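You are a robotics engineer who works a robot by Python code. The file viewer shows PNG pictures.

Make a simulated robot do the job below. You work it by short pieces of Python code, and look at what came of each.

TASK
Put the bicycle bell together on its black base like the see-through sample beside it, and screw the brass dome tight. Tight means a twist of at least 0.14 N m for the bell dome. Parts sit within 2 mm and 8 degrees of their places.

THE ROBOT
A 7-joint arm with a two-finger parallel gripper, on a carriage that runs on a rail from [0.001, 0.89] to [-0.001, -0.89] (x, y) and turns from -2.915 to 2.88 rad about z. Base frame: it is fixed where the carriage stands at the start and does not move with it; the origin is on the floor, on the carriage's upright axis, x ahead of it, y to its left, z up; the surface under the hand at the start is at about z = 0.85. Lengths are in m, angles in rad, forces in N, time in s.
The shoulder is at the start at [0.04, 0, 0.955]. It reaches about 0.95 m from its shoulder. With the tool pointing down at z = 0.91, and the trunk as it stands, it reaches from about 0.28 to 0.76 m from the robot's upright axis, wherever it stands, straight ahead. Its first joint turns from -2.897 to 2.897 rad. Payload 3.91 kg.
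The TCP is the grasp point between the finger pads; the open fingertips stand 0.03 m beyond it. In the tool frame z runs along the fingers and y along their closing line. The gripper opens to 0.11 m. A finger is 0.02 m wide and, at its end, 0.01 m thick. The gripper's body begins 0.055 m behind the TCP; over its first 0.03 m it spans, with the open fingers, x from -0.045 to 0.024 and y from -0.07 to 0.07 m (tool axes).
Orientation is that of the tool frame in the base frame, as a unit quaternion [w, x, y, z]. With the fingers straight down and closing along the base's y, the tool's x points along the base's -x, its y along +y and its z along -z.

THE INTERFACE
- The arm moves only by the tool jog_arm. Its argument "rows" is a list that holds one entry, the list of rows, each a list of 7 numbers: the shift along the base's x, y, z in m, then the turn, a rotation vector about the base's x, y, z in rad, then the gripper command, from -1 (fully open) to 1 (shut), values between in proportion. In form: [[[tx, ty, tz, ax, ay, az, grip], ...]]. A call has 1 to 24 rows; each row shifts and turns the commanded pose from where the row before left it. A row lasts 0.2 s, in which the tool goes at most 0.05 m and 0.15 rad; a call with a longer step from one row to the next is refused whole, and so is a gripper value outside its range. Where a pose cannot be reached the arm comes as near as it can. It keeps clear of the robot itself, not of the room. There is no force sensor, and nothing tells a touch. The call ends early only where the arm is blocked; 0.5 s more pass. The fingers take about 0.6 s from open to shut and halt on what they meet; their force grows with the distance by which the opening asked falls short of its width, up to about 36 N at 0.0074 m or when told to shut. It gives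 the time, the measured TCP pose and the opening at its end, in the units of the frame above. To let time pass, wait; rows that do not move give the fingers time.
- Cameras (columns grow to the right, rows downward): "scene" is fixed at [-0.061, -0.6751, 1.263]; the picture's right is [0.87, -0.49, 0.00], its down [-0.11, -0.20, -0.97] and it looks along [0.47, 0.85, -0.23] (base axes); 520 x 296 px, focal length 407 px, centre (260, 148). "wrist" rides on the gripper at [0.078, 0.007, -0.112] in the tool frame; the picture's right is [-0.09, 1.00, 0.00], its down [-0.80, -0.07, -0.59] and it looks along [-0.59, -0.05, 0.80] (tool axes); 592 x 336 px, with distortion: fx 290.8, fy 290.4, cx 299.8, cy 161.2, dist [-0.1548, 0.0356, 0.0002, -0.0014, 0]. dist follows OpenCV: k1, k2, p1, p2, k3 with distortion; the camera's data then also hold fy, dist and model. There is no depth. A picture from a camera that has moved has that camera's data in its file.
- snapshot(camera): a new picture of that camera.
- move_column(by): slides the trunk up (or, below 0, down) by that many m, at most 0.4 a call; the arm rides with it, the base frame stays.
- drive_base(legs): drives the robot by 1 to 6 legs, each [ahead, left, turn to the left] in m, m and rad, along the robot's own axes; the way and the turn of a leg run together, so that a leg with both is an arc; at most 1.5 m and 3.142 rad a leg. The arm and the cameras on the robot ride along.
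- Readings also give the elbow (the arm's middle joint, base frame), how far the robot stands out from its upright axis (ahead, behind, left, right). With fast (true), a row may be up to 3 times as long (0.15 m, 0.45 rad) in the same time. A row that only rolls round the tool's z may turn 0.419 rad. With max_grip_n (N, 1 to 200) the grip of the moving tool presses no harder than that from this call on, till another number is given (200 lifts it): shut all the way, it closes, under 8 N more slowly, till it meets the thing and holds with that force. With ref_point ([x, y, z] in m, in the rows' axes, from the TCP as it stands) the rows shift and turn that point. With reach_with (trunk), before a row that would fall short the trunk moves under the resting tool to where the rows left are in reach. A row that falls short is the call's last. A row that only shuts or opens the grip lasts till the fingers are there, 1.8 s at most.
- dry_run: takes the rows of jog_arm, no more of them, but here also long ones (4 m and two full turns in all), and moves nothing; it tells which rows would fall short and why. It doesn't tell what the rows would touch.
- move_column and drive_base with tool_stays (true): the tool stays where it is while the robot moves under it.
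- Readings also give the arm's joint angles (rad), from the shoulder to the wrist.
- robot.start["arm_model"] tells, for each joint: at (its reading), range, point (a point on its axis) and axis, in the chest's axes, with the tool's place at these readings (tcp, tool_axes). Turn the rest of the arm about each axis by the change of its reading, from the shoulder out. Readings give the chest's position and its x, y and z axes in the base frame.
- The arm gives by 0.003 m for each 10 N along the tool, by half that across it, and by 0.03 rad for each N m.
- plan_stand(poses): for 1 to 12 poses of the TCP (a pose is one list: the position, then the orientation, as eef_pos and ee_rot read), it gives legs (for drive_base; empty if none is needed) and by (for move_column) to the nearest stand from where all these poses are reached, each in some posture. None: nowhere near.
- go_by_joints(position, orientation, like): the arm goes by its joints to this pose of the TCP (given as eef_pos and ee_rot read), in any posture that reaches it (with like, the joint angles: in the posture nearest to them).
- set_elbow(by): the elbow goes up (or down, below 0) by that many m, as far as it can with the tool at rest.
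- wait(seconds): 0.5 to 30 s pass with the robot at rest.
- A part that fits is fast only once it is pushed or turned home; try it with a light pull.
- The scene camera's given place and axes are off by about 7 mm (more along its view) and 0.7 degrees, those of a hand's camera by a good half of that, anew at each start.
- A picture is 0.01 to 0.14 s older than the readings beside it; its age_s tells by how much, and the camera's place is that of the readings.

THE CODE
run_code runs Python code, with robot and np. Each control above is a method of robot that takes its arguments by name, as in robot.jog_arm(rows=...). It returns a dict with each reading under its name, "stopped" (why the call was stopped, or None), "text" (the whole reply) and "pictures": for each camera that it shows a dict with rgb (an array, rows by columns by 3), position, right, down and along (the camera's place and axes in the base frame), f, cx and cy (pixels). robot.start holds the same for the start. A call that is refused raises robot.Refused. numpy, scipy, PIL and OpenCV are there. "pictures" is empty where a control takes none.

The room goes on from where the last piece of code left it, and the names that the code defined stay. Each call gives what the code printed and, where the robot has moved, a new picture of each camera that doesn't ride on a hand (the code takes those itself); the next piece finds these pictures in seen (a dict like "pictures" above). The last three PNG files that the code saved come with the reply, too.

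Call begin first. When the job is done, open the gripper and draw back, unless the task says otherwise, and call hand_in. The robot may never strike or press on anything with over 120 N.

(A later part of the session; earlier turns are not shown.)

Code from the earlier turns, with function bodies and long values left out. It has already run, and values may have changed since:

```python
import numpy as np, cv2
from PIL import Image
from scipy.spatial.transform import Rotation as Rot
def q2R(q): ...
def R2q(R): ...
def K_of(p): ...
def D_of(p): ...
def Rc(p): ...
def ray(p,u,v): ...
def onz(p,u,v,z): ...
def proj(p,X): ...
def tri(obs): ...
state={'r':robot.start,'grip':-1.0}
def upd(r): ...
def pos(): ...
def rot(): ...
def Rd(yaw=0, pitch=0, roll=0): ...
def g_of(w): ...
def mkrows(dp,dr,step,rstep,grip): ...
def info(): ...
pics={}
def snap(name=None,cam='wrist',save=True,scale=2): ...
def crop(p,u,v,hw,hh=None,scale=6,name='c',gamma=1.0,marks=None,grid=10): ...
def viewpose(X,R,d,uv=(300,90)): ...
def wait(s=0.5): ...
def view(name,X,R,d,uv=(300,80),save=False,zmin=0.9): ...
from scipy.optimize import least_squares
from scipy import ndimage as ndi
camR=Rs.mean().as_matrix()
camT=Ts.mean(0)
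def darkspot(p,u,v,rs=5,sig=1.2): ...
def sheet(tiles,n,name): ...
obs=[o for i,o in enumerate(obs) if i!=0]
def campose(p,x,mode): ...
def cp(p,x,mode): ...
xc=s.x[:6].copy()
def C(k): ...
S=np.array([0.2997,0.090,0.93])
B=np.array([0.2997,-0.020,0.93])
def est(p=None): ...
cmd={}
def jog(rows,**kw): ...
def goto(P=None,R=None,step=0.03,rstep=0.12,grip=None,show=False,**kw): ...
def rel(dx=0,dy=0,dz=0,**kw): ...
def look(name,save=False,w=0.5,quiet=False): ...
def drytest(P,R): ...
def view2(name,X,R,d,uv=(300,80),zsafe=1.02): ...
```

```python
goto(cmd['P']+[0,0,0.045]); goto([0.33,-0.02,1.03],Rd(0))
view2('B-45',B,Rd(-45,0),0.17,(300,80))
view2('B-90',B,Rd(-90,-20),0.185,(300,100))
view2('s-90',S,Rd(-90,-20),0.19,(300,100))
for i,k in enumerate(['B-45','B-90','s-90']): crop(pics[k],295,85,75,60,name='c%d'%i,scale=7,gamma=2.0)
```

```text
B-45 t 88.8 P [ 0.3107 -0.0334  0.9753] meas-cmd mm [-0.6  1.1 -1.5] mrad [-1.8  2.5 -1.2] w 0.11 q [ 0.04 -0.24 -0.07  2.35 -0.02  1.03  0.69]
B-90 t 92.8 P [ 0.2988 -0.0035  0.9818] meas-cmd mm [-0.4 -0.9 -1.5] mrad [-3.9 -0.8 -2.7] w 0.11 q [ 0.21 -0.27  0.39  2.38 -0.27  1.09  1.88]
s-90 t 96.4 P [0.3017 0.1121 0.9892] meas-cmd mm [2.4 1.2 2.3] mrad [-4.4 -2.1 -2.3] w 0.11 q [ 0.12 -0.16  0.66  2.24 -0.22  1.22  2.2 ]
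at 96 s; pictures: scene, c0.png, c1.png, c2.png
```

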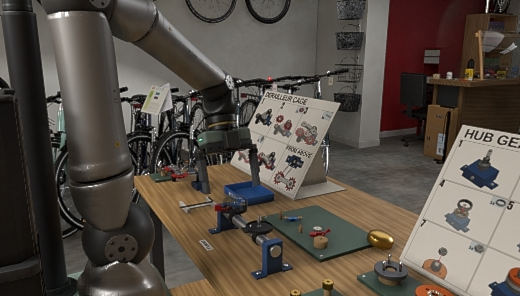

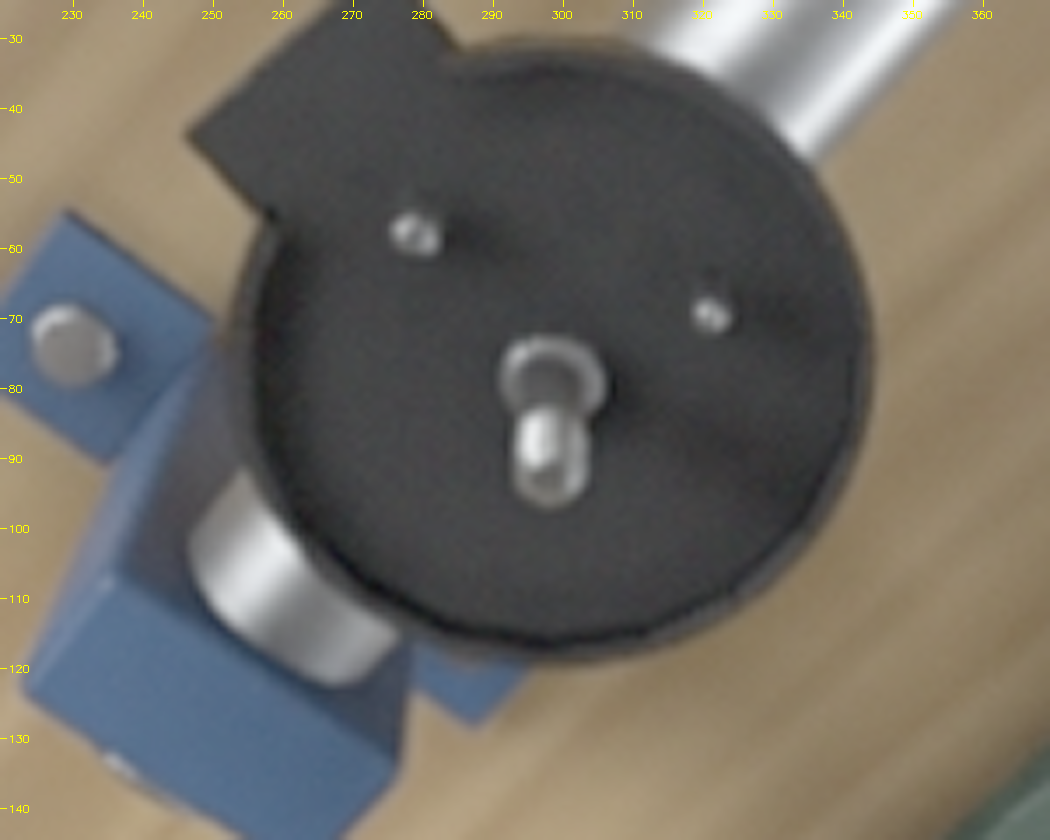

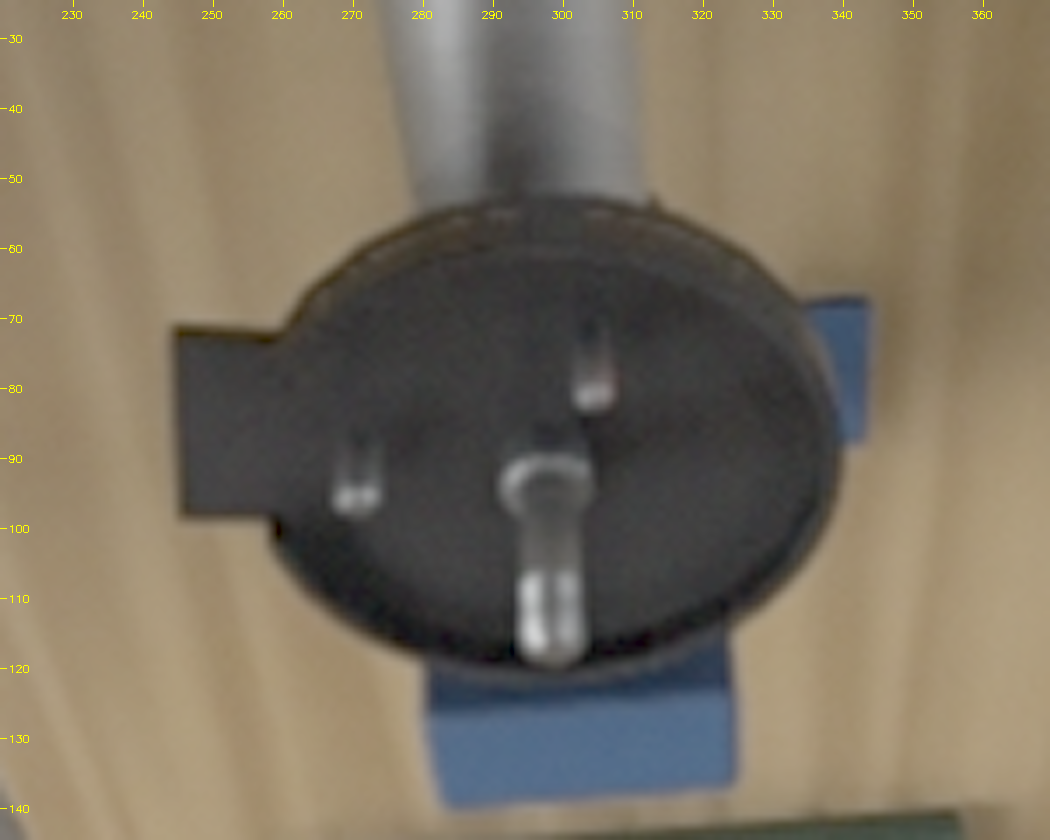

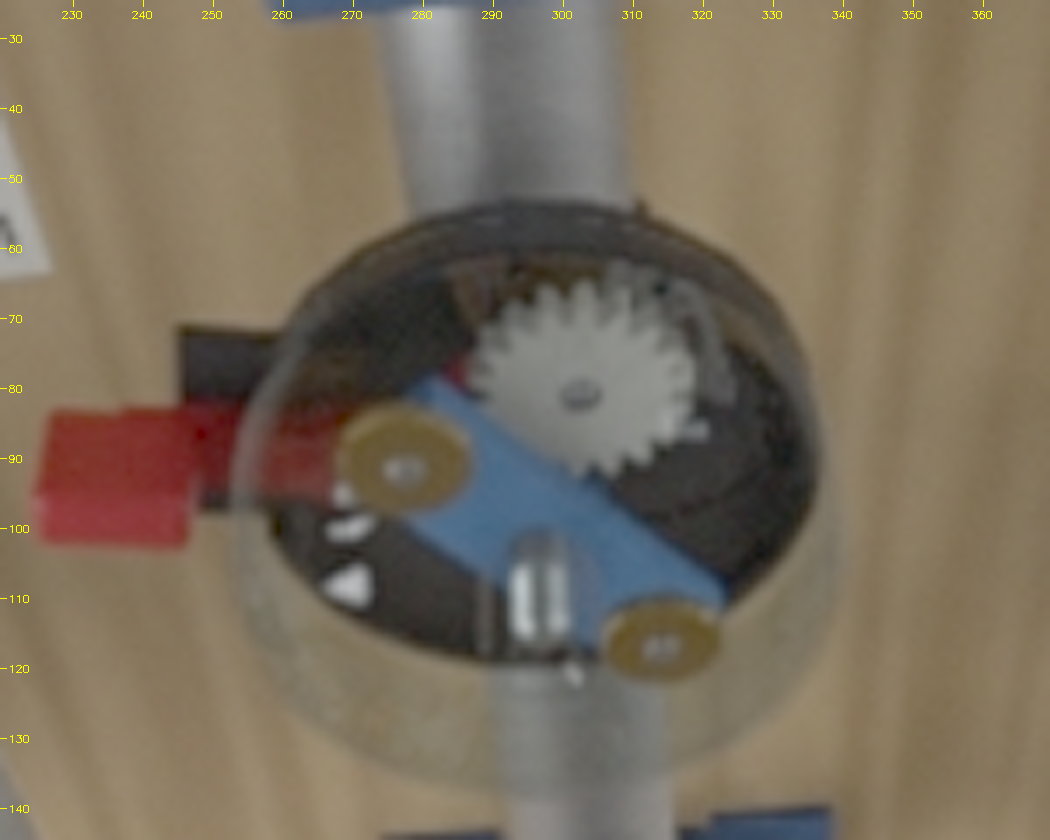

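```python
man={
'B0':{'lp':(302.5,24.0),'gp':(327.1,69.0),'pt':(298.1,70.8),'col':(298.4,56.7)},
'B170':{'lp':(298.4,111.2),'gp':(270.6,86.5),'pt':(296.2,104),'col':(296.2,84.5),'t+':(283.4,124.8),'t-':(315.8,122.8)},
'B135':{'lp':(313.4,106.8),'gp':(277.2,103.2),'pt':(298.2,116.3),'col':(297.4,90),'t+':(313.6,112.8),'t-':(339.4,101.4)},
'B90':{'lp':(326.3,96),'gp':(293,109),'pt':(300.4,115.5),'col':(299.1,90.3),'t-':(355.4,74.4),'t+':(346.8,96.5)},
'B-45':{'lp':(278.9,58.2),'gp':(321.1,69.6),'pt':(298.1,91.9),'col':(298.4,79.1),'t-':(246.1,43.8)},
'B-90':{'lp':(270.5,95.6),'gp':(304.2,81.1),'pt':(298.5,116.4),'col':(297.6,94.2),'t+':(244.4,71.5),'t-':(245.4,98.6)},
's-90':{'sg':(302.5,81.1),'sw1':(277.2,91.4),'sw2':(313.9,116.9),'st+':(245.1,71.5),'po+':(224.5,95.5),'po-':(225.5,102.4),'pi+':(246.6,95.5),'pi-':(246.2,102.9)},
's0':{'sg':(324,66.4),'sw1':(321.6,38.4),'sw2':(271.8,86.2),'slp':(299.6,22.6)},
's90':{'sw1':(316.6,125.2),'sw2':(279.6,105.6),'slp':(325.4,105.6),'st-':(352.5,86.5),'po+':(367,117),'po-':(369,112),'pi+':(348,116.5),'pi-':(347.5,111)},
's135':{'sg':(280.9,117.7),'sw2':(301,101.8),'slp':(315.3,121.3)},
's170':{'sg':(278.8,107.8),'sw1':(286.8,132.4),'sw2':(317.8,97.8),'po+':(300.6,162.5),'po-':(309.3,162.3)},
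'a3':{'lp':(189.5,64.8),'gp':(208.5,89.2),'pt':(185,93),'t-':(177.8,40),'t+':(204.8,41.8),'st-':(318.3,24.8),'st+':(346.2,28),'po-':(332,13),'po+':(341,13.7),'pi-':(330,32),'pi+':(339,33.3),'slp':(330,50.8),'sg':(344,77.4),'sw1':(344,60.8),'sw2':(311.6,89.8)},
}
allobs=list(obs)+[(k,n,*uv) for k,d in man.items() for n,uv in d.items()]
def bundle(allobs,x0=None,fixcal=False,sp=0.00045,sr=0.001,spx=0.35):
    vs=sorted({o[0] for o in allobs}); ns=sorted({o[1] for o in allobs})
    X0=[tri([(C(k),u,v) for k,n,u,v in allobs if n==m])[0] for m in ns]
    base={k:est(pics[k]) for k in vs}
    und={}
    for i,(k,n,u,v) in enumerate(allobs):
        und[i]=cv2.undistortPointsIter(np.array([[[u,v]]],float),K_of(pics[k]),D_of(pics[k]),None,None,(3,100,1e-10))[0,0]
    vi=np.array([vs.index(o[0]) for o in allobs]); ni=np.array([ns.index(o[1]) for o in allobs]); U=np.array([und[i] for i in range(len(allobs))])
    BP=np.array([base[k][0] for k in vs]); BR=np.array([base[k][1] for k in vs])
    def unpack(x):
        c=x[:6]; d=x[6:6+6*len(vs)].reshape(-1,6); X=x[6+6*len(vs):].reshape(-1,3)
        Rt=Rot.from_rotvec(d[:,3:]).as_matrix()@BR; T=BP+d[:,:3]
        O=T+Rt@(camT+c[:3]); RR=Rt@Rot.from_rotvec(c[3:]).as_matrix()@camR
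        return c,d,X,O,RR
    def res(x):
        c,d,X,O,RR=unpack(x)
        q=np.einsum('nij,ni->nj',RR[vi],X[ni]-O[vi]); e=(q[:,:2]/q[:,2:]-U)*290.6/spx
        pr=(c-xc)/1e-6 if fixcal else np.r_[c[:3]/0.003,c[3:]/0.005]
        return np.r_[e.ravel(),(d[:,:3]/sp).ravel(),(d[:,3:]/sr).ravel(),pr]
    s=least_squares(res,np.r_[xc,np.zeros(6*len(vs)),np.ravel(X0)],x_scale=0.001,loss='soft_l1',f_scale=2)
    c,d,X,O,RR=unpack(s.x); sd=np.sqrt(np.diag(np.linalg.inv(s.jac.T@s.jac)))
    e=s.fun[:2*len(allobs)].reshape(-1,2)*spx
    print('rms px',np.sqrt((e**2).mean()),'cal',np.round(c*1000,2),'sd',np.round(sd[:6]*1000,2),'pose dev',np.round(d.std(0)*1000,2))
    for i in np.argsort(-np.abs(e).max(1))[:4]: print(allobs[i][:2],np.round(e[i],1))
    cams={}
    for i,k in enumerate(vs):
        q=dict(pics[k]); q['position']=O[i]; q['right'],q['down'],q['along']=RR[i].T; q['d']=d[i]; cams[k]=q
    return c,dict(zip(ns,X)),cams,dict(zip(ns,sd[6+6*len(vs):].reshape(-1,3)))
c,PT,cams,sdv=bundle(allobs)
xc=c
for n in PT: print(n,np.round(PT[n]*1000,2),np.round(sdv[n]*1000,2))
```

```text
rms px 0.24564389500555653 cal [-0.36  0.49  0.79 -0.82 -1.7  -1.76] sd [0.43 0.35 0.82 1.48 1.83 1.91] pose dev [0.38 0.21 0.22 0.1  0.15 0.11]
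('s90', 'pi-') [1.7 0.1]
('s90', 'pi+') [-1.2  0.1]
('B0', 'col') [-0.2  0.9]
('B90', 't-') [-0.   0.6]
col [299.35 -20.37 924.61] [0.22 0.23 0.56]
gear [470.7   13.52 867.05] [0.17 0.16 0.55]
gp [304.62  -6.7  928.88] [0.21 0.21 0.56]
lp [282.89 -16.97 928.06] [0.21 0.22 0.56]
pi+ [269.19  99.06 932.93] [0.31 0.3  0.59]
pi- [268.12  92.77 932.85] [0.31 0.3  0.59]
po+ [255.81 101.09 932.98] [0.3  0.29 0.58]
po- [254.91  94.96 933.1 ] [0.3  0.28 0.58]
pt [299.51 -20.37 943.67] [0.21 0.22 0.58]
rotor [453.17  88.78 867.03] [0.2  0.22 0.55]
sg [304.88 102.92 928.71] [0.26 0.26 0.57]
slp [282.98  92.7  927.59] [0.26 0.26 0.59]
st+ [269.01 106.42 918.55] [0.31 0.33 0.67]
st- [264.91  85.38 919.26] [0.29 0.34 0.64]
sw1 [289.3  102.24 935.6 ] [0.26 0.26 0.59]
sw2 [310.4  76.6 935.6] [0.24 0.22 0.57]
t+ [268.64  -2.93 919.69] [0.25 0.24 0.55]
t- [264.44 -24.49 919.72] [0.25 0.25 0.56]
at 96 s; pictures: none, as the robot has not moved
```

```python
goto(cmd['P']+[0,0,0.04]); goto([0.40,0.04,1.03],Rd(-45)); goto([0.44,0.04,0.98],Rd(0))
def grip(w,**kw):
    g=1.0 if w is None else g_of(w)
    r=jog([[0,0,0,0,0,0,g]],**kw); return r
look('f110')
grip(0.04); look('f40')
grip(0.02); look('f20')
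grip(0.0); look('f0')
tiles=[crop(pics[k],300,130,90,70,name=None,scale=4,gamma=1.8,grid=20) for k in ['f40','f20','f0']]+[crop(pics['f110'],190,150,90,70,name=None,scale=4,gamma=1.8,grid=20)]
sheet(tiles,2,'c')
sc=snap(cam='scene'); crop(sc,*proj(sc,cmd['P'])[0].astype(int),50,50,name='c2',scale=8,gamma=1.5)
```

```text
f110 t 101.6 P [0.4406 0.0393 0.9809] meas-cmd mm [ 0.6 -0.7  0.9] mrad [2.  2.2 2.5] w 0.11 q [ 0.14  0.09  0.25  2.   -0.02  1.06  0.12]
f40 t 102.8 P [0.4406 0.0393 0.9809] meas-cmd mm [ 0.6 -0.7  0.9] mrad [2.  2.2 2.5] w 0.0399 q [ 0.14  0.09  0.25  2.   -0.02  1.06  0.12]
f20 t 103.9 P [0.4406 0.0393 0.9809] meas-cmd mm [ 0.6 -0.7  0.9] mrad [2.  2.2 2.5] w 0.0197 q [ 0.14  0.09  0.25  2.   -0.02  1.06  0.12]
f0 t 105.0 P [0.4406 0.0393 0.9809] meas-cmd mm [ 0.6 -0.7  0.9] mrad [2.  2.2 2.5] w 0.0 q [ 0.14  0.09  0.25  2.   -0.02  1.06  0.12]
at 105 s; pictures: scene, c.png, c2.png
```

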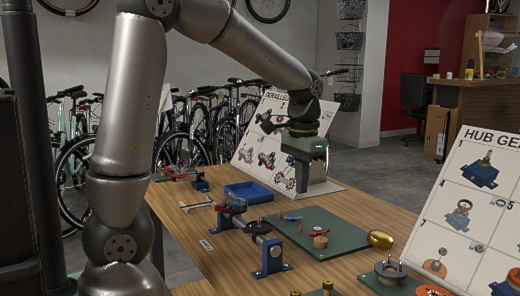

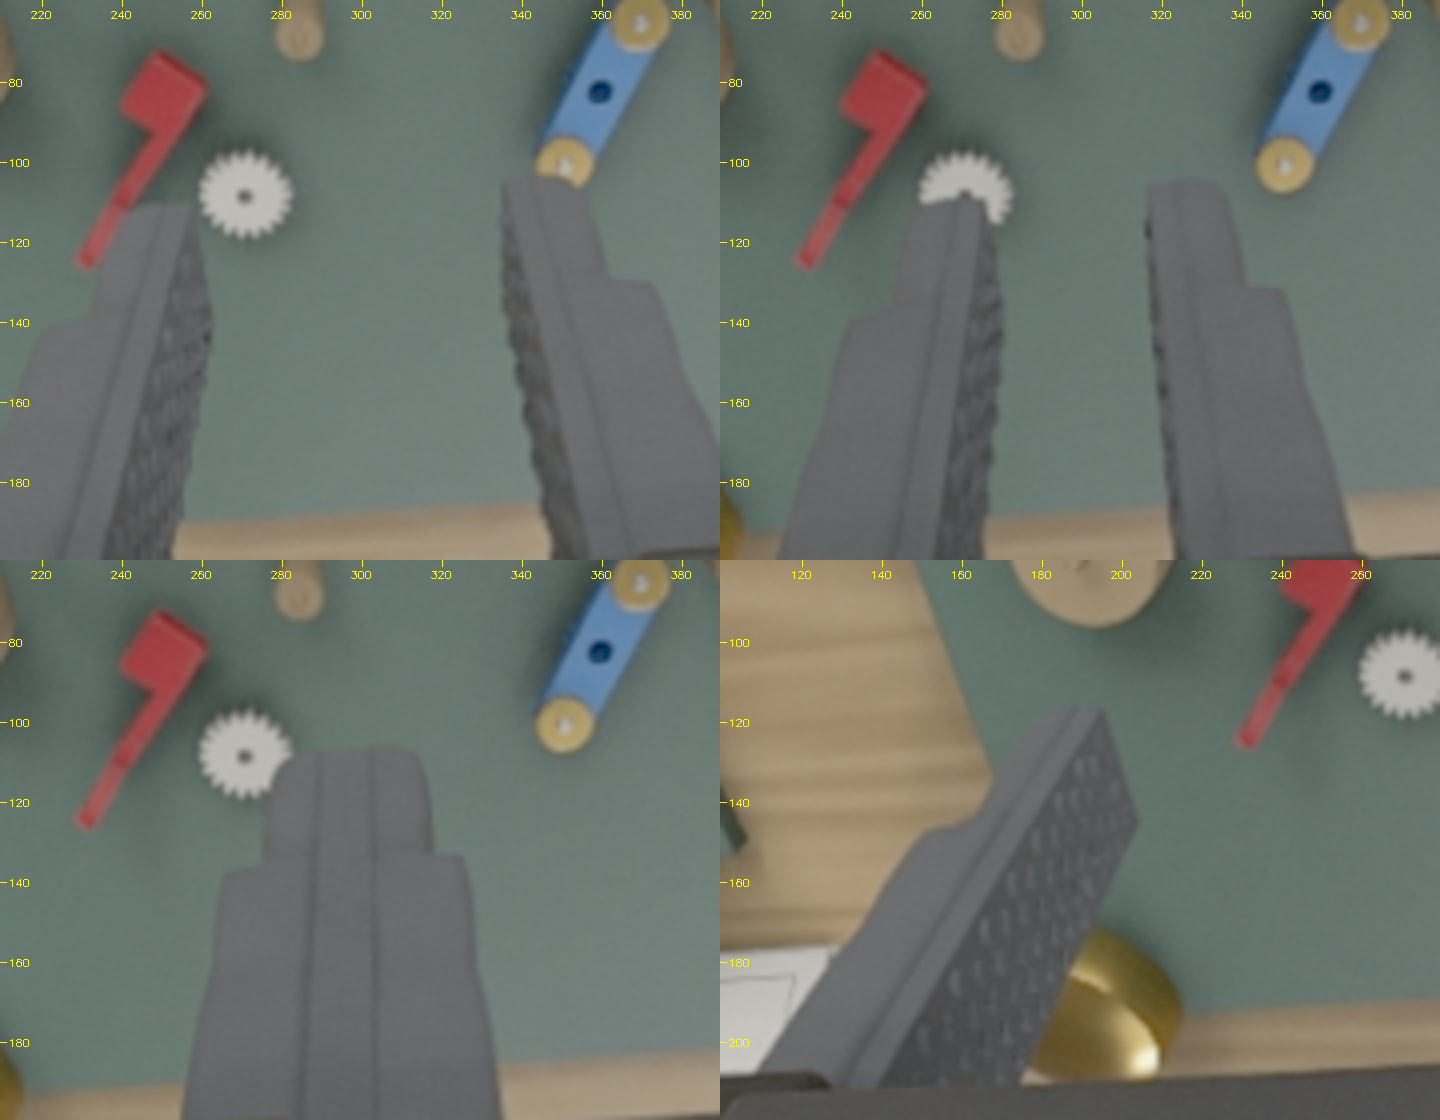

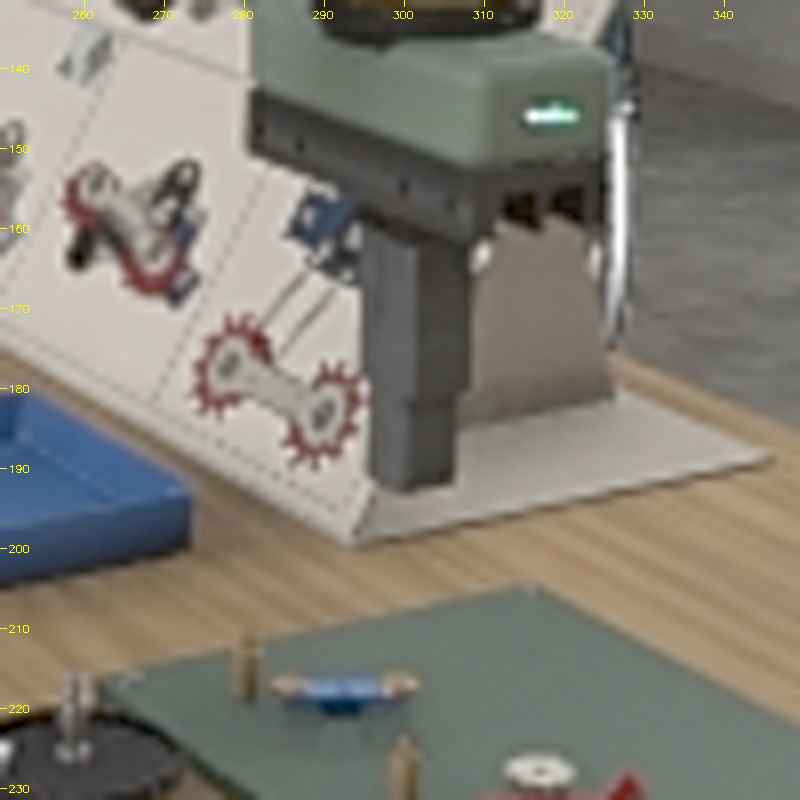

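```python
def toolcam(p):
    q=dict(p); q['position']=camT+xc[:3]; q['right'],q['down'],q['along']=(Rot.from_rotvec(xc[3:]).as_matrix()@camR).T; return q
tiles=[]
for k,uc in [('f40',260),('f40',340),('f110',195),('f110',405),('f0',296),('f20',300)]:
    w=pics[k]['w']; pts=[[sx*0.01,sy*(w/2+t),z] for sx in(1,-1) for sy in (1,-1) for t in (0,0.01) for z in (0.03,)]+[[0.01,sy*w/2,z] for sy in(1,-1) for z in (0.02,0.01,0)]
    tiles.append(crop(pics[k],uc,125,30,30,name=None,scale=8,gamma=1.8,marks=proj(toolcam(pics[k]),pts)))
sheet(tiles,3,'c')
grip(0.11)
Lc=np.array([0.462,-0.003,0.864])
view2('L0',Lc,Rd(-25,15),0.175,(300,80),zsafe=0.96)
view2('L1',Lc,Rd(65,-35),0.175,(300,110),zsafe=0.97)
crop(pics['L0'],300,80,60,55,name='c1',scale=8,gamma=1.6)
crop(pics['L1'],300,110,60,45,name='c2',scale=9,gamma=1.6)
```

```text
L0 t 109.1 P [ 0.4882 -0.0172  0.9086] meas-cmd mm [ 0.2 -0.1 -0.7] mrad [-3.3  1.   6.5] w 0.11 q [0.19 0.41 0.14 1.8  0.04 1.18 0.36]
L1 t 115.2 P [ 0.4528 -0.0251  0.9008] meas-cmd mm [1.  0.6 0. ] mrad [ 1.  -1.2 -0.5] w 0.11 q [ 0.59  0.24  0.26  2.2   0.8   0.82 -2.06]
at 115 s; pictures: scene, c.png, c1.png, c2.png
```

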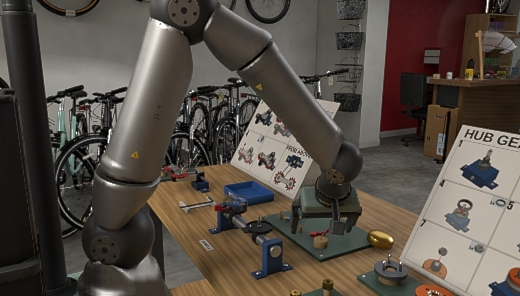

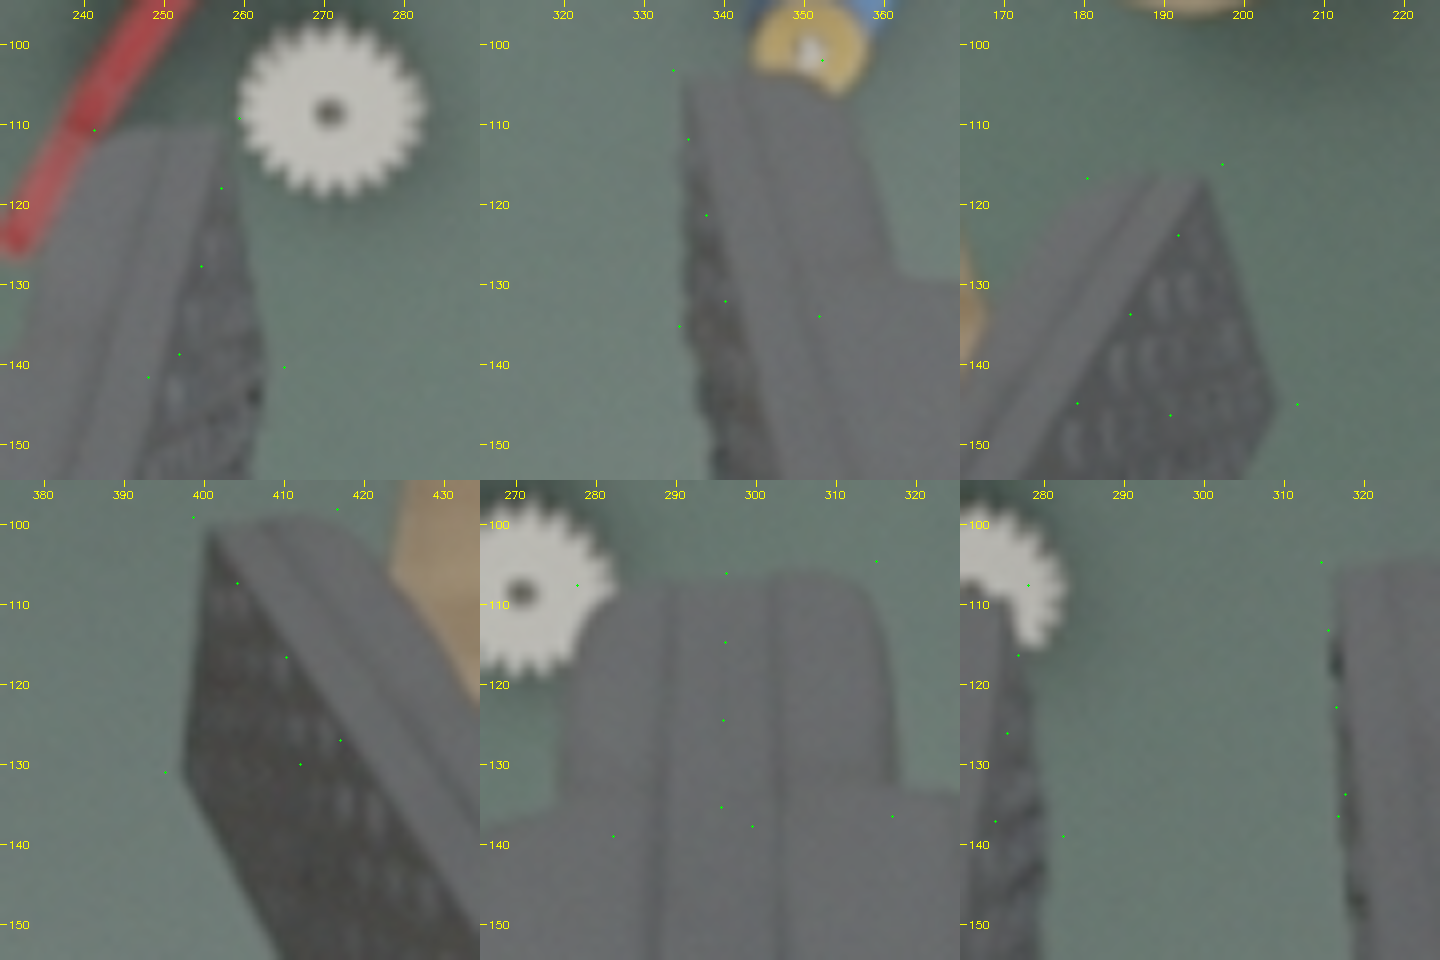

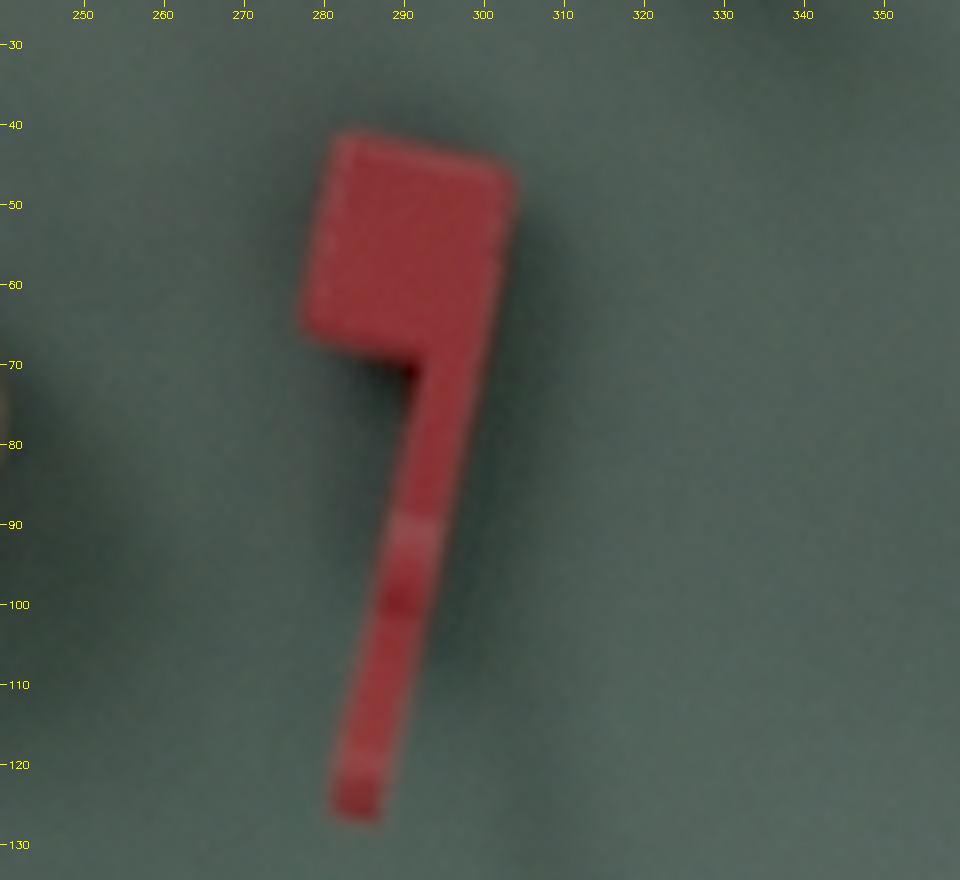

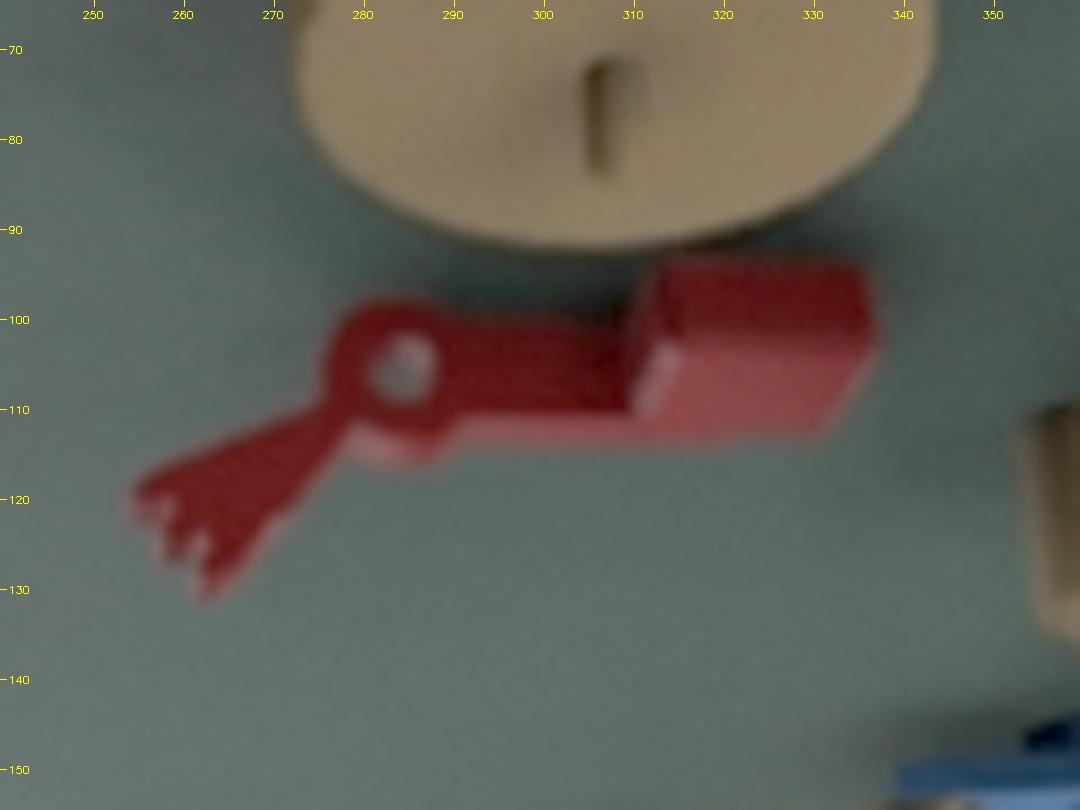

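```python
goto(cmd['P']+[0,0,0.07])
def box(x0,x1,y0,y1,z0,z1): return np.array([[x,y,z] for x in(x0,x1) for y in(y0,y1) for z in(z0,z1)],float)
def cyl(r,z0,z1,cx=0,cy=0,n=24): 
    a=np.linspace(0,2*np.pi,n,endpoint=False); return np.array([[cx+r*np.cos(t),cy+r*np.sin(t),z] for z in(z0,z1) for t in a])
def lever_parts(g):
    xo,xi,hw,hp,th,rh,a0,a1,rs,aw=g
    a=np.radians(np.linspace(a0,a1,5))
    sec=np.array([[x,y,z] for z in(0,th) for x,y in [(0,0)]+[(rs*np.cos(t),rs*np.sin(t)) for t in a]])
    return [box(-xo,-xi,-hw,hw,0,hp)/1000,box(-xi-1,0,-aw,aw,0,th)/1000,cyl(rh,0,th)/1000,sec/1000]
def render(cam,parts,R,t,roi,ss=4,blur=0.8):
    u0,v0,u1,v1=roi
    im=np.zeros(((v1-v0)*ss,(u1-u0)*ss),np.uint8)
    for P in parts:
        uv=(proj(cam,P@R.T+t)-[u0,v0]+0.5)*ss-0.5
        h=cv2.convexHull(np.round(uv*64).astype(np.int32))
        tmp=np.zeros_like(im); cv2.fillConvexPoly(tmp,h,255,cv2.LINE_AA,6); im=np.maximum(im,tmp)
    im=cv2.resize(im.astype(np.float32)/255,(u1-u0,v1-v0),interpolation=cv2.INTER_AREA)
    return ndi.gaussian_filter(im,blur)
def redmask(p):
    f=p['rgb'].astype(float); R_,G_,B_=f[...,0],f[...,1],f[...,2]
    m=(R_-G_)/(R_+G_+15); m2=(G_-B_)/(R_+G_+15)
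    m=m-1.5*np.clip(m2-0.03,0,1)
    return np.clip((m+0.02)/0.36,0,1)
dvec=np.array([0.88,-0.47,0]);dvec/=np.linalg.norm(dvec); svec=np.array([0,0,1.]); uvec=np.cross(dvec,svec)
RL=np.array([dvec,svec,uvec]).T
print(tri([(C('L1'),284.3,105.5),(C('t1'),319,101),(C('L0'),287,96)]))
tL=tri([(C('L1'),284.3,105.5),(C('L0'),287,96)])[0]-0.004*uvec
g0=np.array([28.5,14.5,3.5,13.3,4,5,22,48,21,3.3])
lv=['L0','L1','t1','t2','t3','t4','t5','m0','m90','m-135','m170']
CC={k:(cams[k] if k in cams else C(k)) for k in lv}
rois={};masks={}
for k in lv:
    uv=proj(CC[k],np.vstack(lever_parts(g0))@RL.T+tL); lo=np.maximum(uv.min(0)-8,0).astype(int); hi=(uv.max(0)+8).astype(int)
    rois[k]=(lo[0],lo[1],hi[0],hi[1]); masks[k]=ndi.gaussian_filter(redmask(pics[k]),0.5)[lo[1]:hi[1],lo[0]:hi[0]]
def numjac(f,x,h):
    return np.array([(f(x+np.eye(len(x))[i]*h[i])-f(x-np.eye(len(x))[i]*h[i]))/(2*h[i]) for i in range(len(x))]).T
def gn(f,x,h,it=8,lam=1e-3,verbose=False):
    x=np.array(x,float); h=np.array(h,float); r=f(x)
    for i in range(it):
        J=numjac(f,x,h)*h; A=J.T@J
        for tr in range(6):
            dx=-np.linalg.solve(A+lam*np.diag(np.diag(A)+1e-9),J.T@r)*h; r2=f(x+dx)
            if r2@r2<r@r: x=x+dx; r=r2; lam/=3; break
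            lam*=10
        else: break
        if verbose: print(i,r@r)
    return x,r
def f(x):
    R=Rot.from_rotvec(x[3:6]).as_matrix()@RL; t=tL+x[:3]; parts=lever_parts(x[6:16]); out=[]
    for i,k in enumerate(lv):
        q=dict(CC[k]); q['cx']+=x[16+2*i]; q['cy']+=x[17+2*i]
        out.append((render(q,parts,R,t,rois[k])-masks[k]).ravel())
    return np.r_[np.concatenate(out),x[16:]*0.7]
x,r=gn(f,np.r_[np.zeros(6),g0,np.zeros(2*len(lv))],np.r_[[0.0003]*3,[0.02]*3,[0.3]*6,1,1,0.3,0.3,[0.4]*(2*len(lv))],it=10)
RL1=Rot.from_rotvec(x[3:6]).as_matrix()@RL; tL1=tL+x[:3]; gL=x[6:16]
print(r@r,'t',tL1,'\nR',np.round(RL1,3),'\ng',np.round(gL,2),np.round(x[16:],1))
def overlay(cam,parts,R,t,u,v,hw,hh,scale=6,gamma=1.6):
    im=crop(cam,u,v,hw,hh,name=None,scale=scale,gamma=gamma); u0=int(max(0,u-hw));v0=int(max(0,v-hh))
    for P in parts:
        uv=(proj(cam,P@R.T+t)-[u0,v0]+0.5)*scale-0.5
        cv2.polylines(im,[cv2.convexHull(np.round(uv*16).astype(np.int32))],True,(0,255,0),1,cv2.LINE_AA,4)
    t_=np.zeros((2*hh*scale,2*hw*scale,3),np.uint8); t_[:im.shape[0],:im.shape[1]]=im[:t_.shape[0],:t_.shape[1]]; return t_
sheet([overlay(CC[k],lever_parts(gL),RL1,tL1,*proj(CC[k],Lc)[0].astype(int),50,50,5) for k in lv[:6]],3,'c')
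print('lowest z', [ (P@RL1.T+tL1)[:,2].min() for P in lever_parts(gL)])
```

```text
(array([ 0.46735991, -0.01252583,  0.86340434]), [array([-1. , -1.9]), array([0.6, 2.1]), array([ 2.6, -1. ])])
128.1906817467441 t [ 0.46891487 -0.00961273  0.86474539] 
R [[ 0.743 -0.043 -0.668]
 [-0.667  0.037 -0.744]
 [ 0.057  0.998 -0.001]] 
g [28.8  14.09  2.8  13.65  4.51  5.06 25.61 49.57 19.33  3.68] [-0.6  0.6 -0.5  0.  -0.1 -0.7 -0.4  0.6  0.1 -0.1 -0.5 -0.4 -0.1 -0.7
 -0.  -0.2  0.  -0.3 -0.  -0.2 -0.1 -0.3]
lowest z [np.float64(0.8603079580578866), np.float64(0.8602118826696621), np.float64(0.8596926504645425), np.float64(0.8647398691393168)]
at 116 s; pictures: scene, c.png
```

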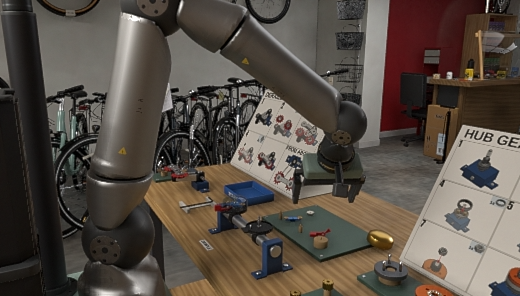

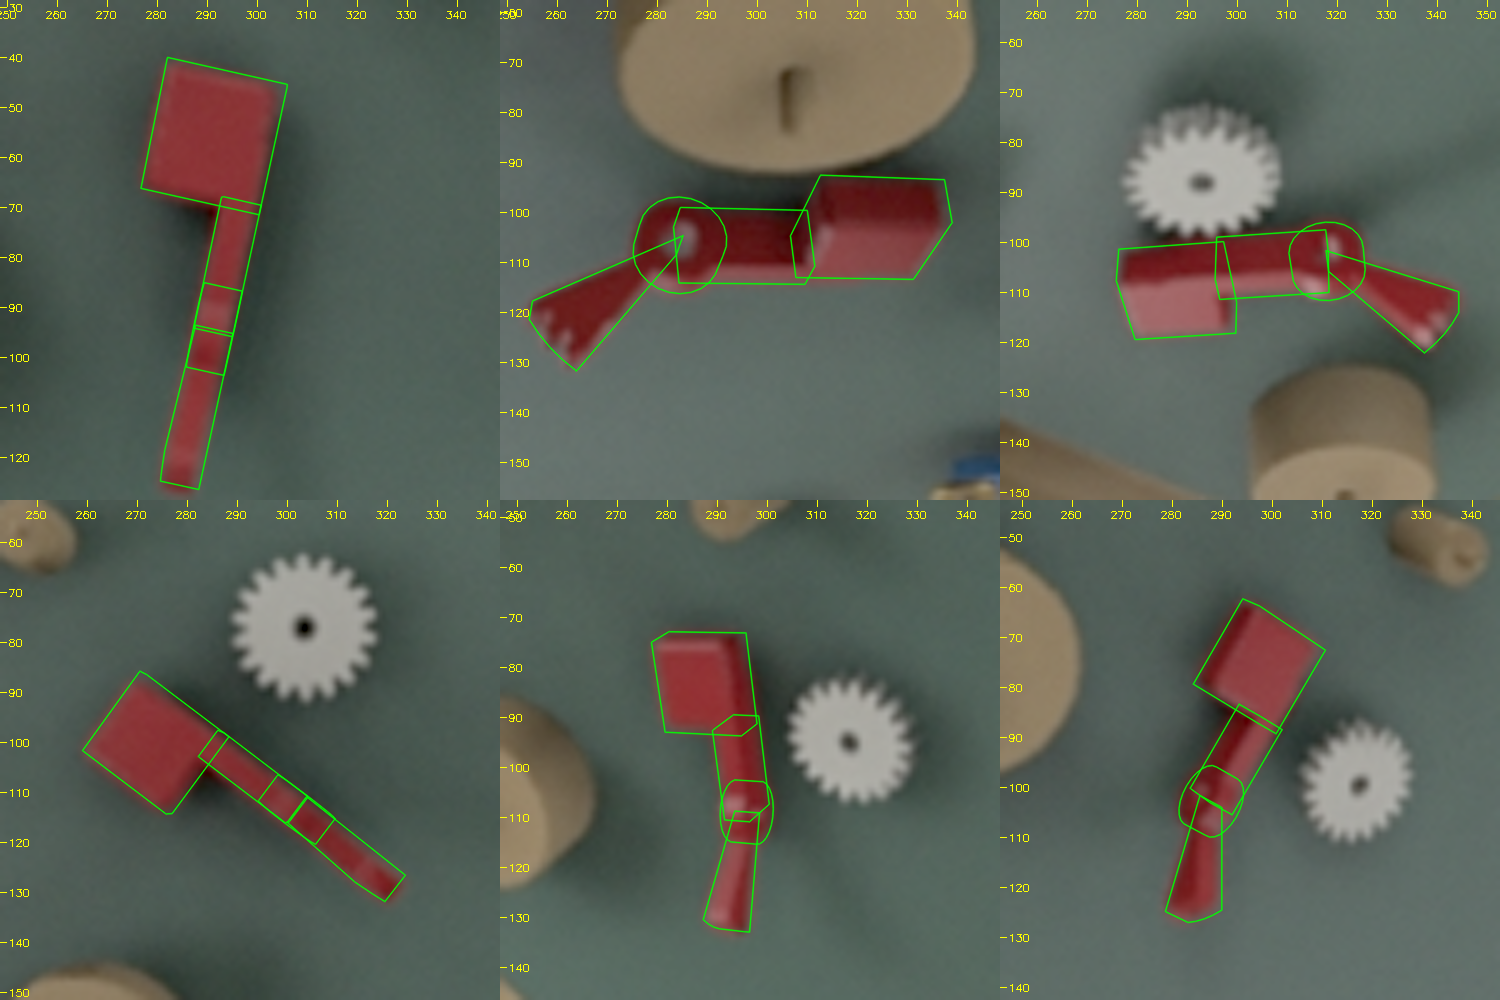

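```python
print('mat corner -y near',tri([(C('m-90'),248.5,186.5),(C('m-135'),347.5,186.5),(C('y170'),423.5,33.5)]))
print('mat corner +y near',tri([(C('y90'),292.5,164.5),(C('m-135'),142,48),(C('y170'),198.5,88.5),(C('y135'),228.5,136.5)]))
print('stand top',tri([(C('m0'),189.5,39),(C('m-90'),272,158.5),(C('m-135'),340.5,154),(C('y170'),379,10)]))
print('peg1 top',tri([(C('m0'),288.5,29),(C('m-90'),258.5,84.5),(C('m-135'),277.5,107.5),(C('y170'),297.5,30)]))
print('peg2 top',tri([(C('m0'),404.5,22),(C('m-135'),189.5,44.5),(C('y170'),211.5,54),(C('y90'),259.5,152.5)]))
print(drytest([0.262,-0.013,0.955],Rd(169)))
print(robot.plan_stand(poses=[[0.262,-0.013,0.955,*R2q(Rd(169))]])['text'])
tiles=[crop(pics[k],*proj(C(k),[0.44,-0.035,0.87])[0].astype(int),40,40,name=None,scale=6,gamma=1.4) for k in ['m0','m-90','m-135','t5']]
tiles=[cv2.resize(t,(480,480)) for t in tiles]
sheet(tiles,2,'c')
```

```text
mat corner -y near (array([ 0.40103139, -0.09053408,  0.85794563]), [array([ 0.6, -0.3]), array([-1.4,  0.6]), array([ 0.8, -1.1])])
mat corner +y near (array([0.400805  , 0.14877074, 0.85624738]), [array([-0.3, -0.3]), array([-0.1, -0.3]), array([ 0.4, -0. ]), array([-0. ,  0.6])])
stand top (array([ 0.43423641, -0.04592923,  0.87139385]), [array([-0.1,  0.1]), array([-0.1, -0.1]), array([-0.4,  0.1]), array([ 0.2, -0.4])])
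peg1 top (array([0.43467347, 0.02957468, 0.87278329]), [array([-0.2, -0.4]), array([ 0.4, -0.3]), array([-0.3,  0.7]), array([-0.2, -0.6])])
peg2 top (array([0.43504096, 0.11479952, 0.87344679]), [array([-0.4, -0. ]), array([-0.4,  0.4]), array([-0.9,  0.1]), array([-0.2, -0.5])])
every row is in reach
legs: []
by: 0.0
at 116 s; pictures: scene, c.png
```

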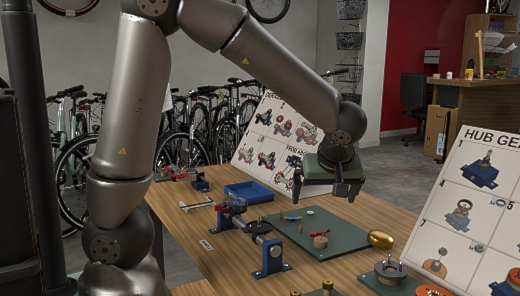

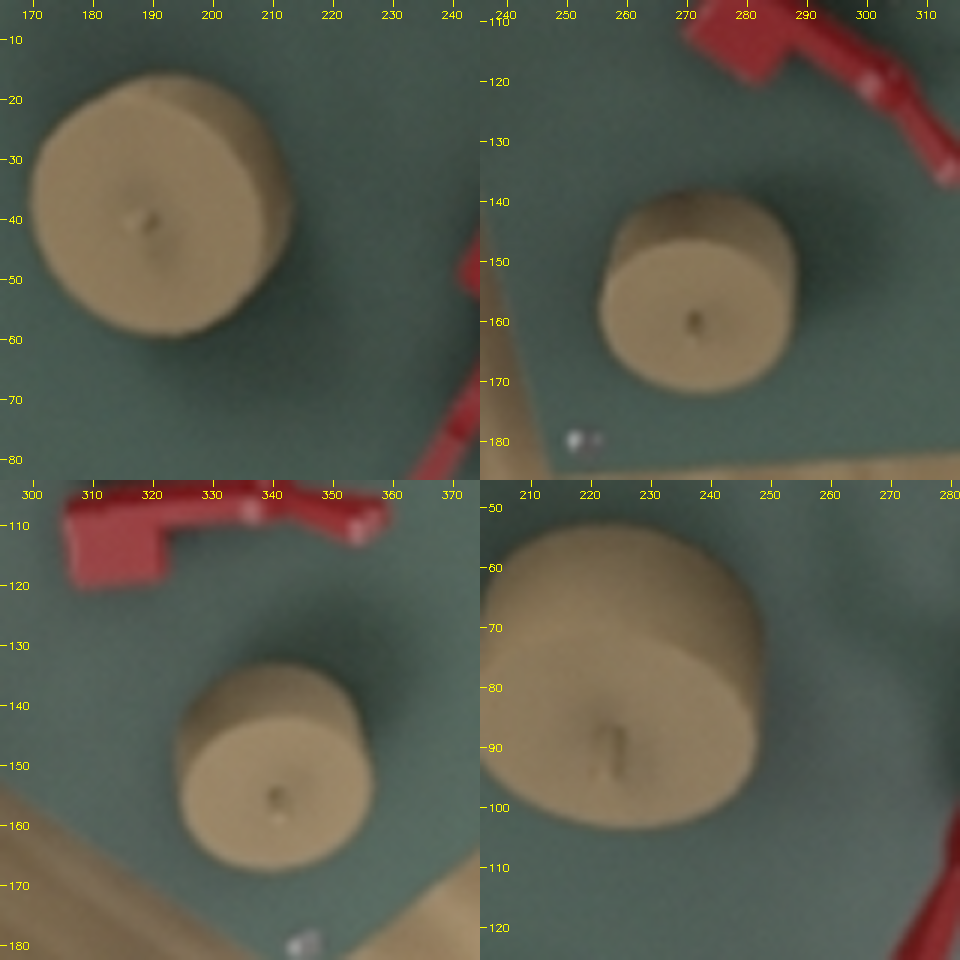

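```python
goto([0.42,0.08,1.03],Rd(10))
look('pre')
r=upd(robot.drive_base(legs=[[0,-0.17,0]])); print(r['text'])
wait(0.5); cmd['P'],cmd['R']=est(); print(cmd['P'])
goto([0.46,0.04,0.99],Rd(20))
p=look('post',save=True)
for n in ['gear','rotor']:
    uv=proj(C('post'),PT[n])[0]; print(n,uv,darkspot(p,*uv,rs=5,sig=1.3 if n=='gear' else 1.8))
```

```text
pre t 119.1 P [0.4196 0.0808 1.0286] meas-cmd mm [-0.4  0.8 -1.4] mrad [-1.4 -5.7  1.8] w 0.11 q [ 0.3   0.    0.52  1.96 -0.    1.18  0.04]
time: 120.7
eef_pos: [0.4193, -0.0879, 1.0283]
ee_rot: [0.003, -0.09, 0.996, -0.002]
width: 0.11
joint angles: [0.304, 0.005, 0.515, 1.955, -0.005, 1.178, 0.037]
elbow: [0.0773, -0.1642, 1.3365]
trunk travel left (down, up): [-0.4, 0.19]
robot x, y, heading: [0.0033, -0.1699, 0.0]
stands out: [0.466, 0.209, 1.27, 0.931]
chest position: [0.0001, -0.17, 0.9544]
chest axes: [[1.0, 0.004, 0.0002], [-0.004, 1.0, 0.0001], [-0.0002, -0.0001, 1.0]]
[ 0.41936336 -0.08847782  1.02832708]
post t 123.1 P [0.4604 0.0407 0.9908] meas-cmd mm [0.4 0.7 0.8] mrad [-1.7 -1.6 -4. ] w 0.11 q [ 0.05  0.29  0.62  1.77 -0.18  1.14  0.28]
gear [263.92244842  71.01481229] (np.float64(263.5434155807821), np.float64(67.92325468260906), np.float64(-0.5337942330598366))
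rotor [356.41817829  74.04760256] (np.float64(356.6537116537031), np.float64(74.60794986826103), np.float64(-83.60959235680585))
at 123 s; pictures: scene, post.png
```

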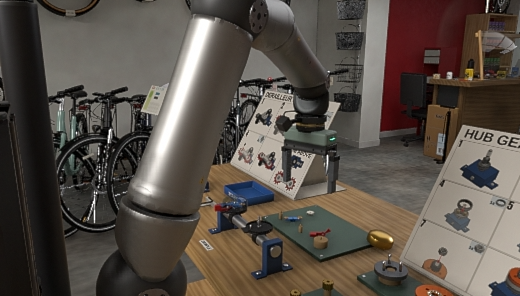

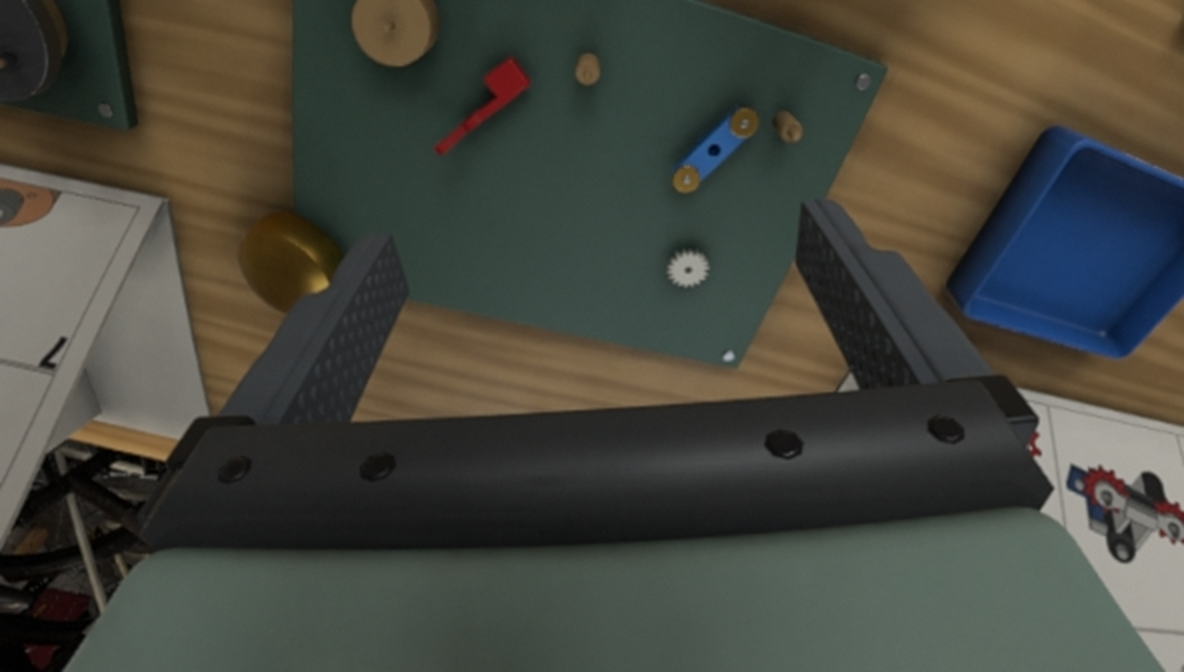

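```python
p=pics['L0']; P,R=est(p)
tips=np.array([[sx*0.01,sy*t,0.03] for sx in(1,-1) for sy in(1,-1) for t in(0.055,0.065)])@R.T+P
print('lowest tip z',tips[:,2].min(),'nearest xy distance to old gear place',np.linalg.norm(tips[:,:2]-PT['gear'][:2],axis=1).min())
G=onz(C('post'),344,135,0.867); print(G)
for k in ['f0','L0','L1']: print(k,proj(C(k),PT['gear']),proj(C(k),G))
Image.fromarray(np.vstack([np.hstack([pics['f0']['rgb'],pics['L0']['rgb']]),np.hstack([pics['L1']['rgb'],pics['post']['rgb']])])).save('c.png')
```

```text
lowest tip z 0.8768413241485196 nearest xy distance to old gear place 0.03604819950739479
[0.51271084 0.09879865 0.867     ]
f0 [[271.18728679 108.31117554]] [[368.66435461 142.37868781]]
L0 [[331.73933111  78.97356558]] [[489.06790959  75.83781149]]
L1 [[300.53478588 126.80079642]] [[305.21065412 169.12367272]]
at 123 s; pictures: c.png
```

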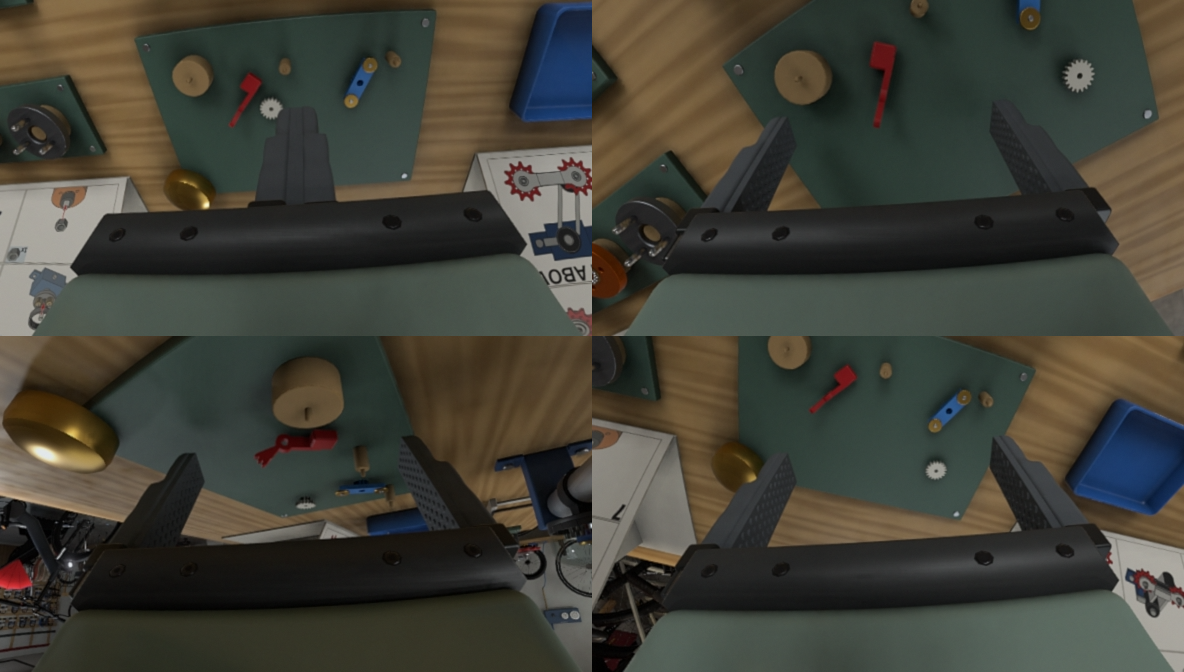

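```python
def shift(pa,pb,u,v,hw=25,hh=None):
    hh=hh or hw
    a=cv2.cvtColor(pa['rgb'],cv2.COLOR_RGB2GRAY).astype(np.float32); b=cv2.cvtColor(pb['rgb'],cv2.COLOR_RGB2GRAY).astype(np.float32)
    u=int(u);v=int(v); v0=max(0,v-hh); u0=max(0,u-hw)
    T=a[v0:v+hh,u0:u+hw]; W=np.array([[1,0,u0],[0,1,v0]],np.float32)
    cc,W=cv2.findTransformECC(T,b,W,cv2.MOTION_TRANSLATION,(3,100,1e-5),None,3)
    return np.round([W[0,2]-u0,W[1,2]-v0,cc],2)
grip(0.0)
goto([0.51,0.03,0.93],Rd(20)); goto([0.51,0.03,0.895],step=0.01)
p0=look('k0',save=True); uv=proj(C(p0),G)[0]; print(uv)
prev=p0
for i in range(9):
    rel(dz=-0.001); p=look('k%d'%(i+1),quiet=True); P,R=est(p)
    sh=shift(prev,p,*uv,20); uv=uv+sh[:2]; prev=p
    print('cmd z %.4f meas %.4f'%(cmd['P'][2],P[2]),sh)
    if i>0 and np.hypot(*sh[:2])<0.35: break
rel(dz=0.02,step=0.01)
```

```text
k0 t 126.9 P [0.51   0.0305 0.8952] meas-cmd mm [0.  0.5 0.2] mrad [-1.9 -1.4  4.9] w 0.0 q [ 0.01  0.5   0.54  1.75 -0.3   0.97  0.3 ]
[406.51063036 154.95493427]
cmd z 0.8940 meas 0.8931 [0.78 1.41 1.  ]
cmd z 0.8930 meas 0.8925 [-0.38 -0.05  1.  ]
cmd z 0.8920 meas 0.8916 [0.5 1.1 1. ]
cmd z 0.8910 meas 0.8904 [0.5  1.03 1.  ]
cmd z 0.8900 meas 0.8905 [-0.05 -0.02  1.  ]
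at 133 s; pictures: scene, k0.png
```

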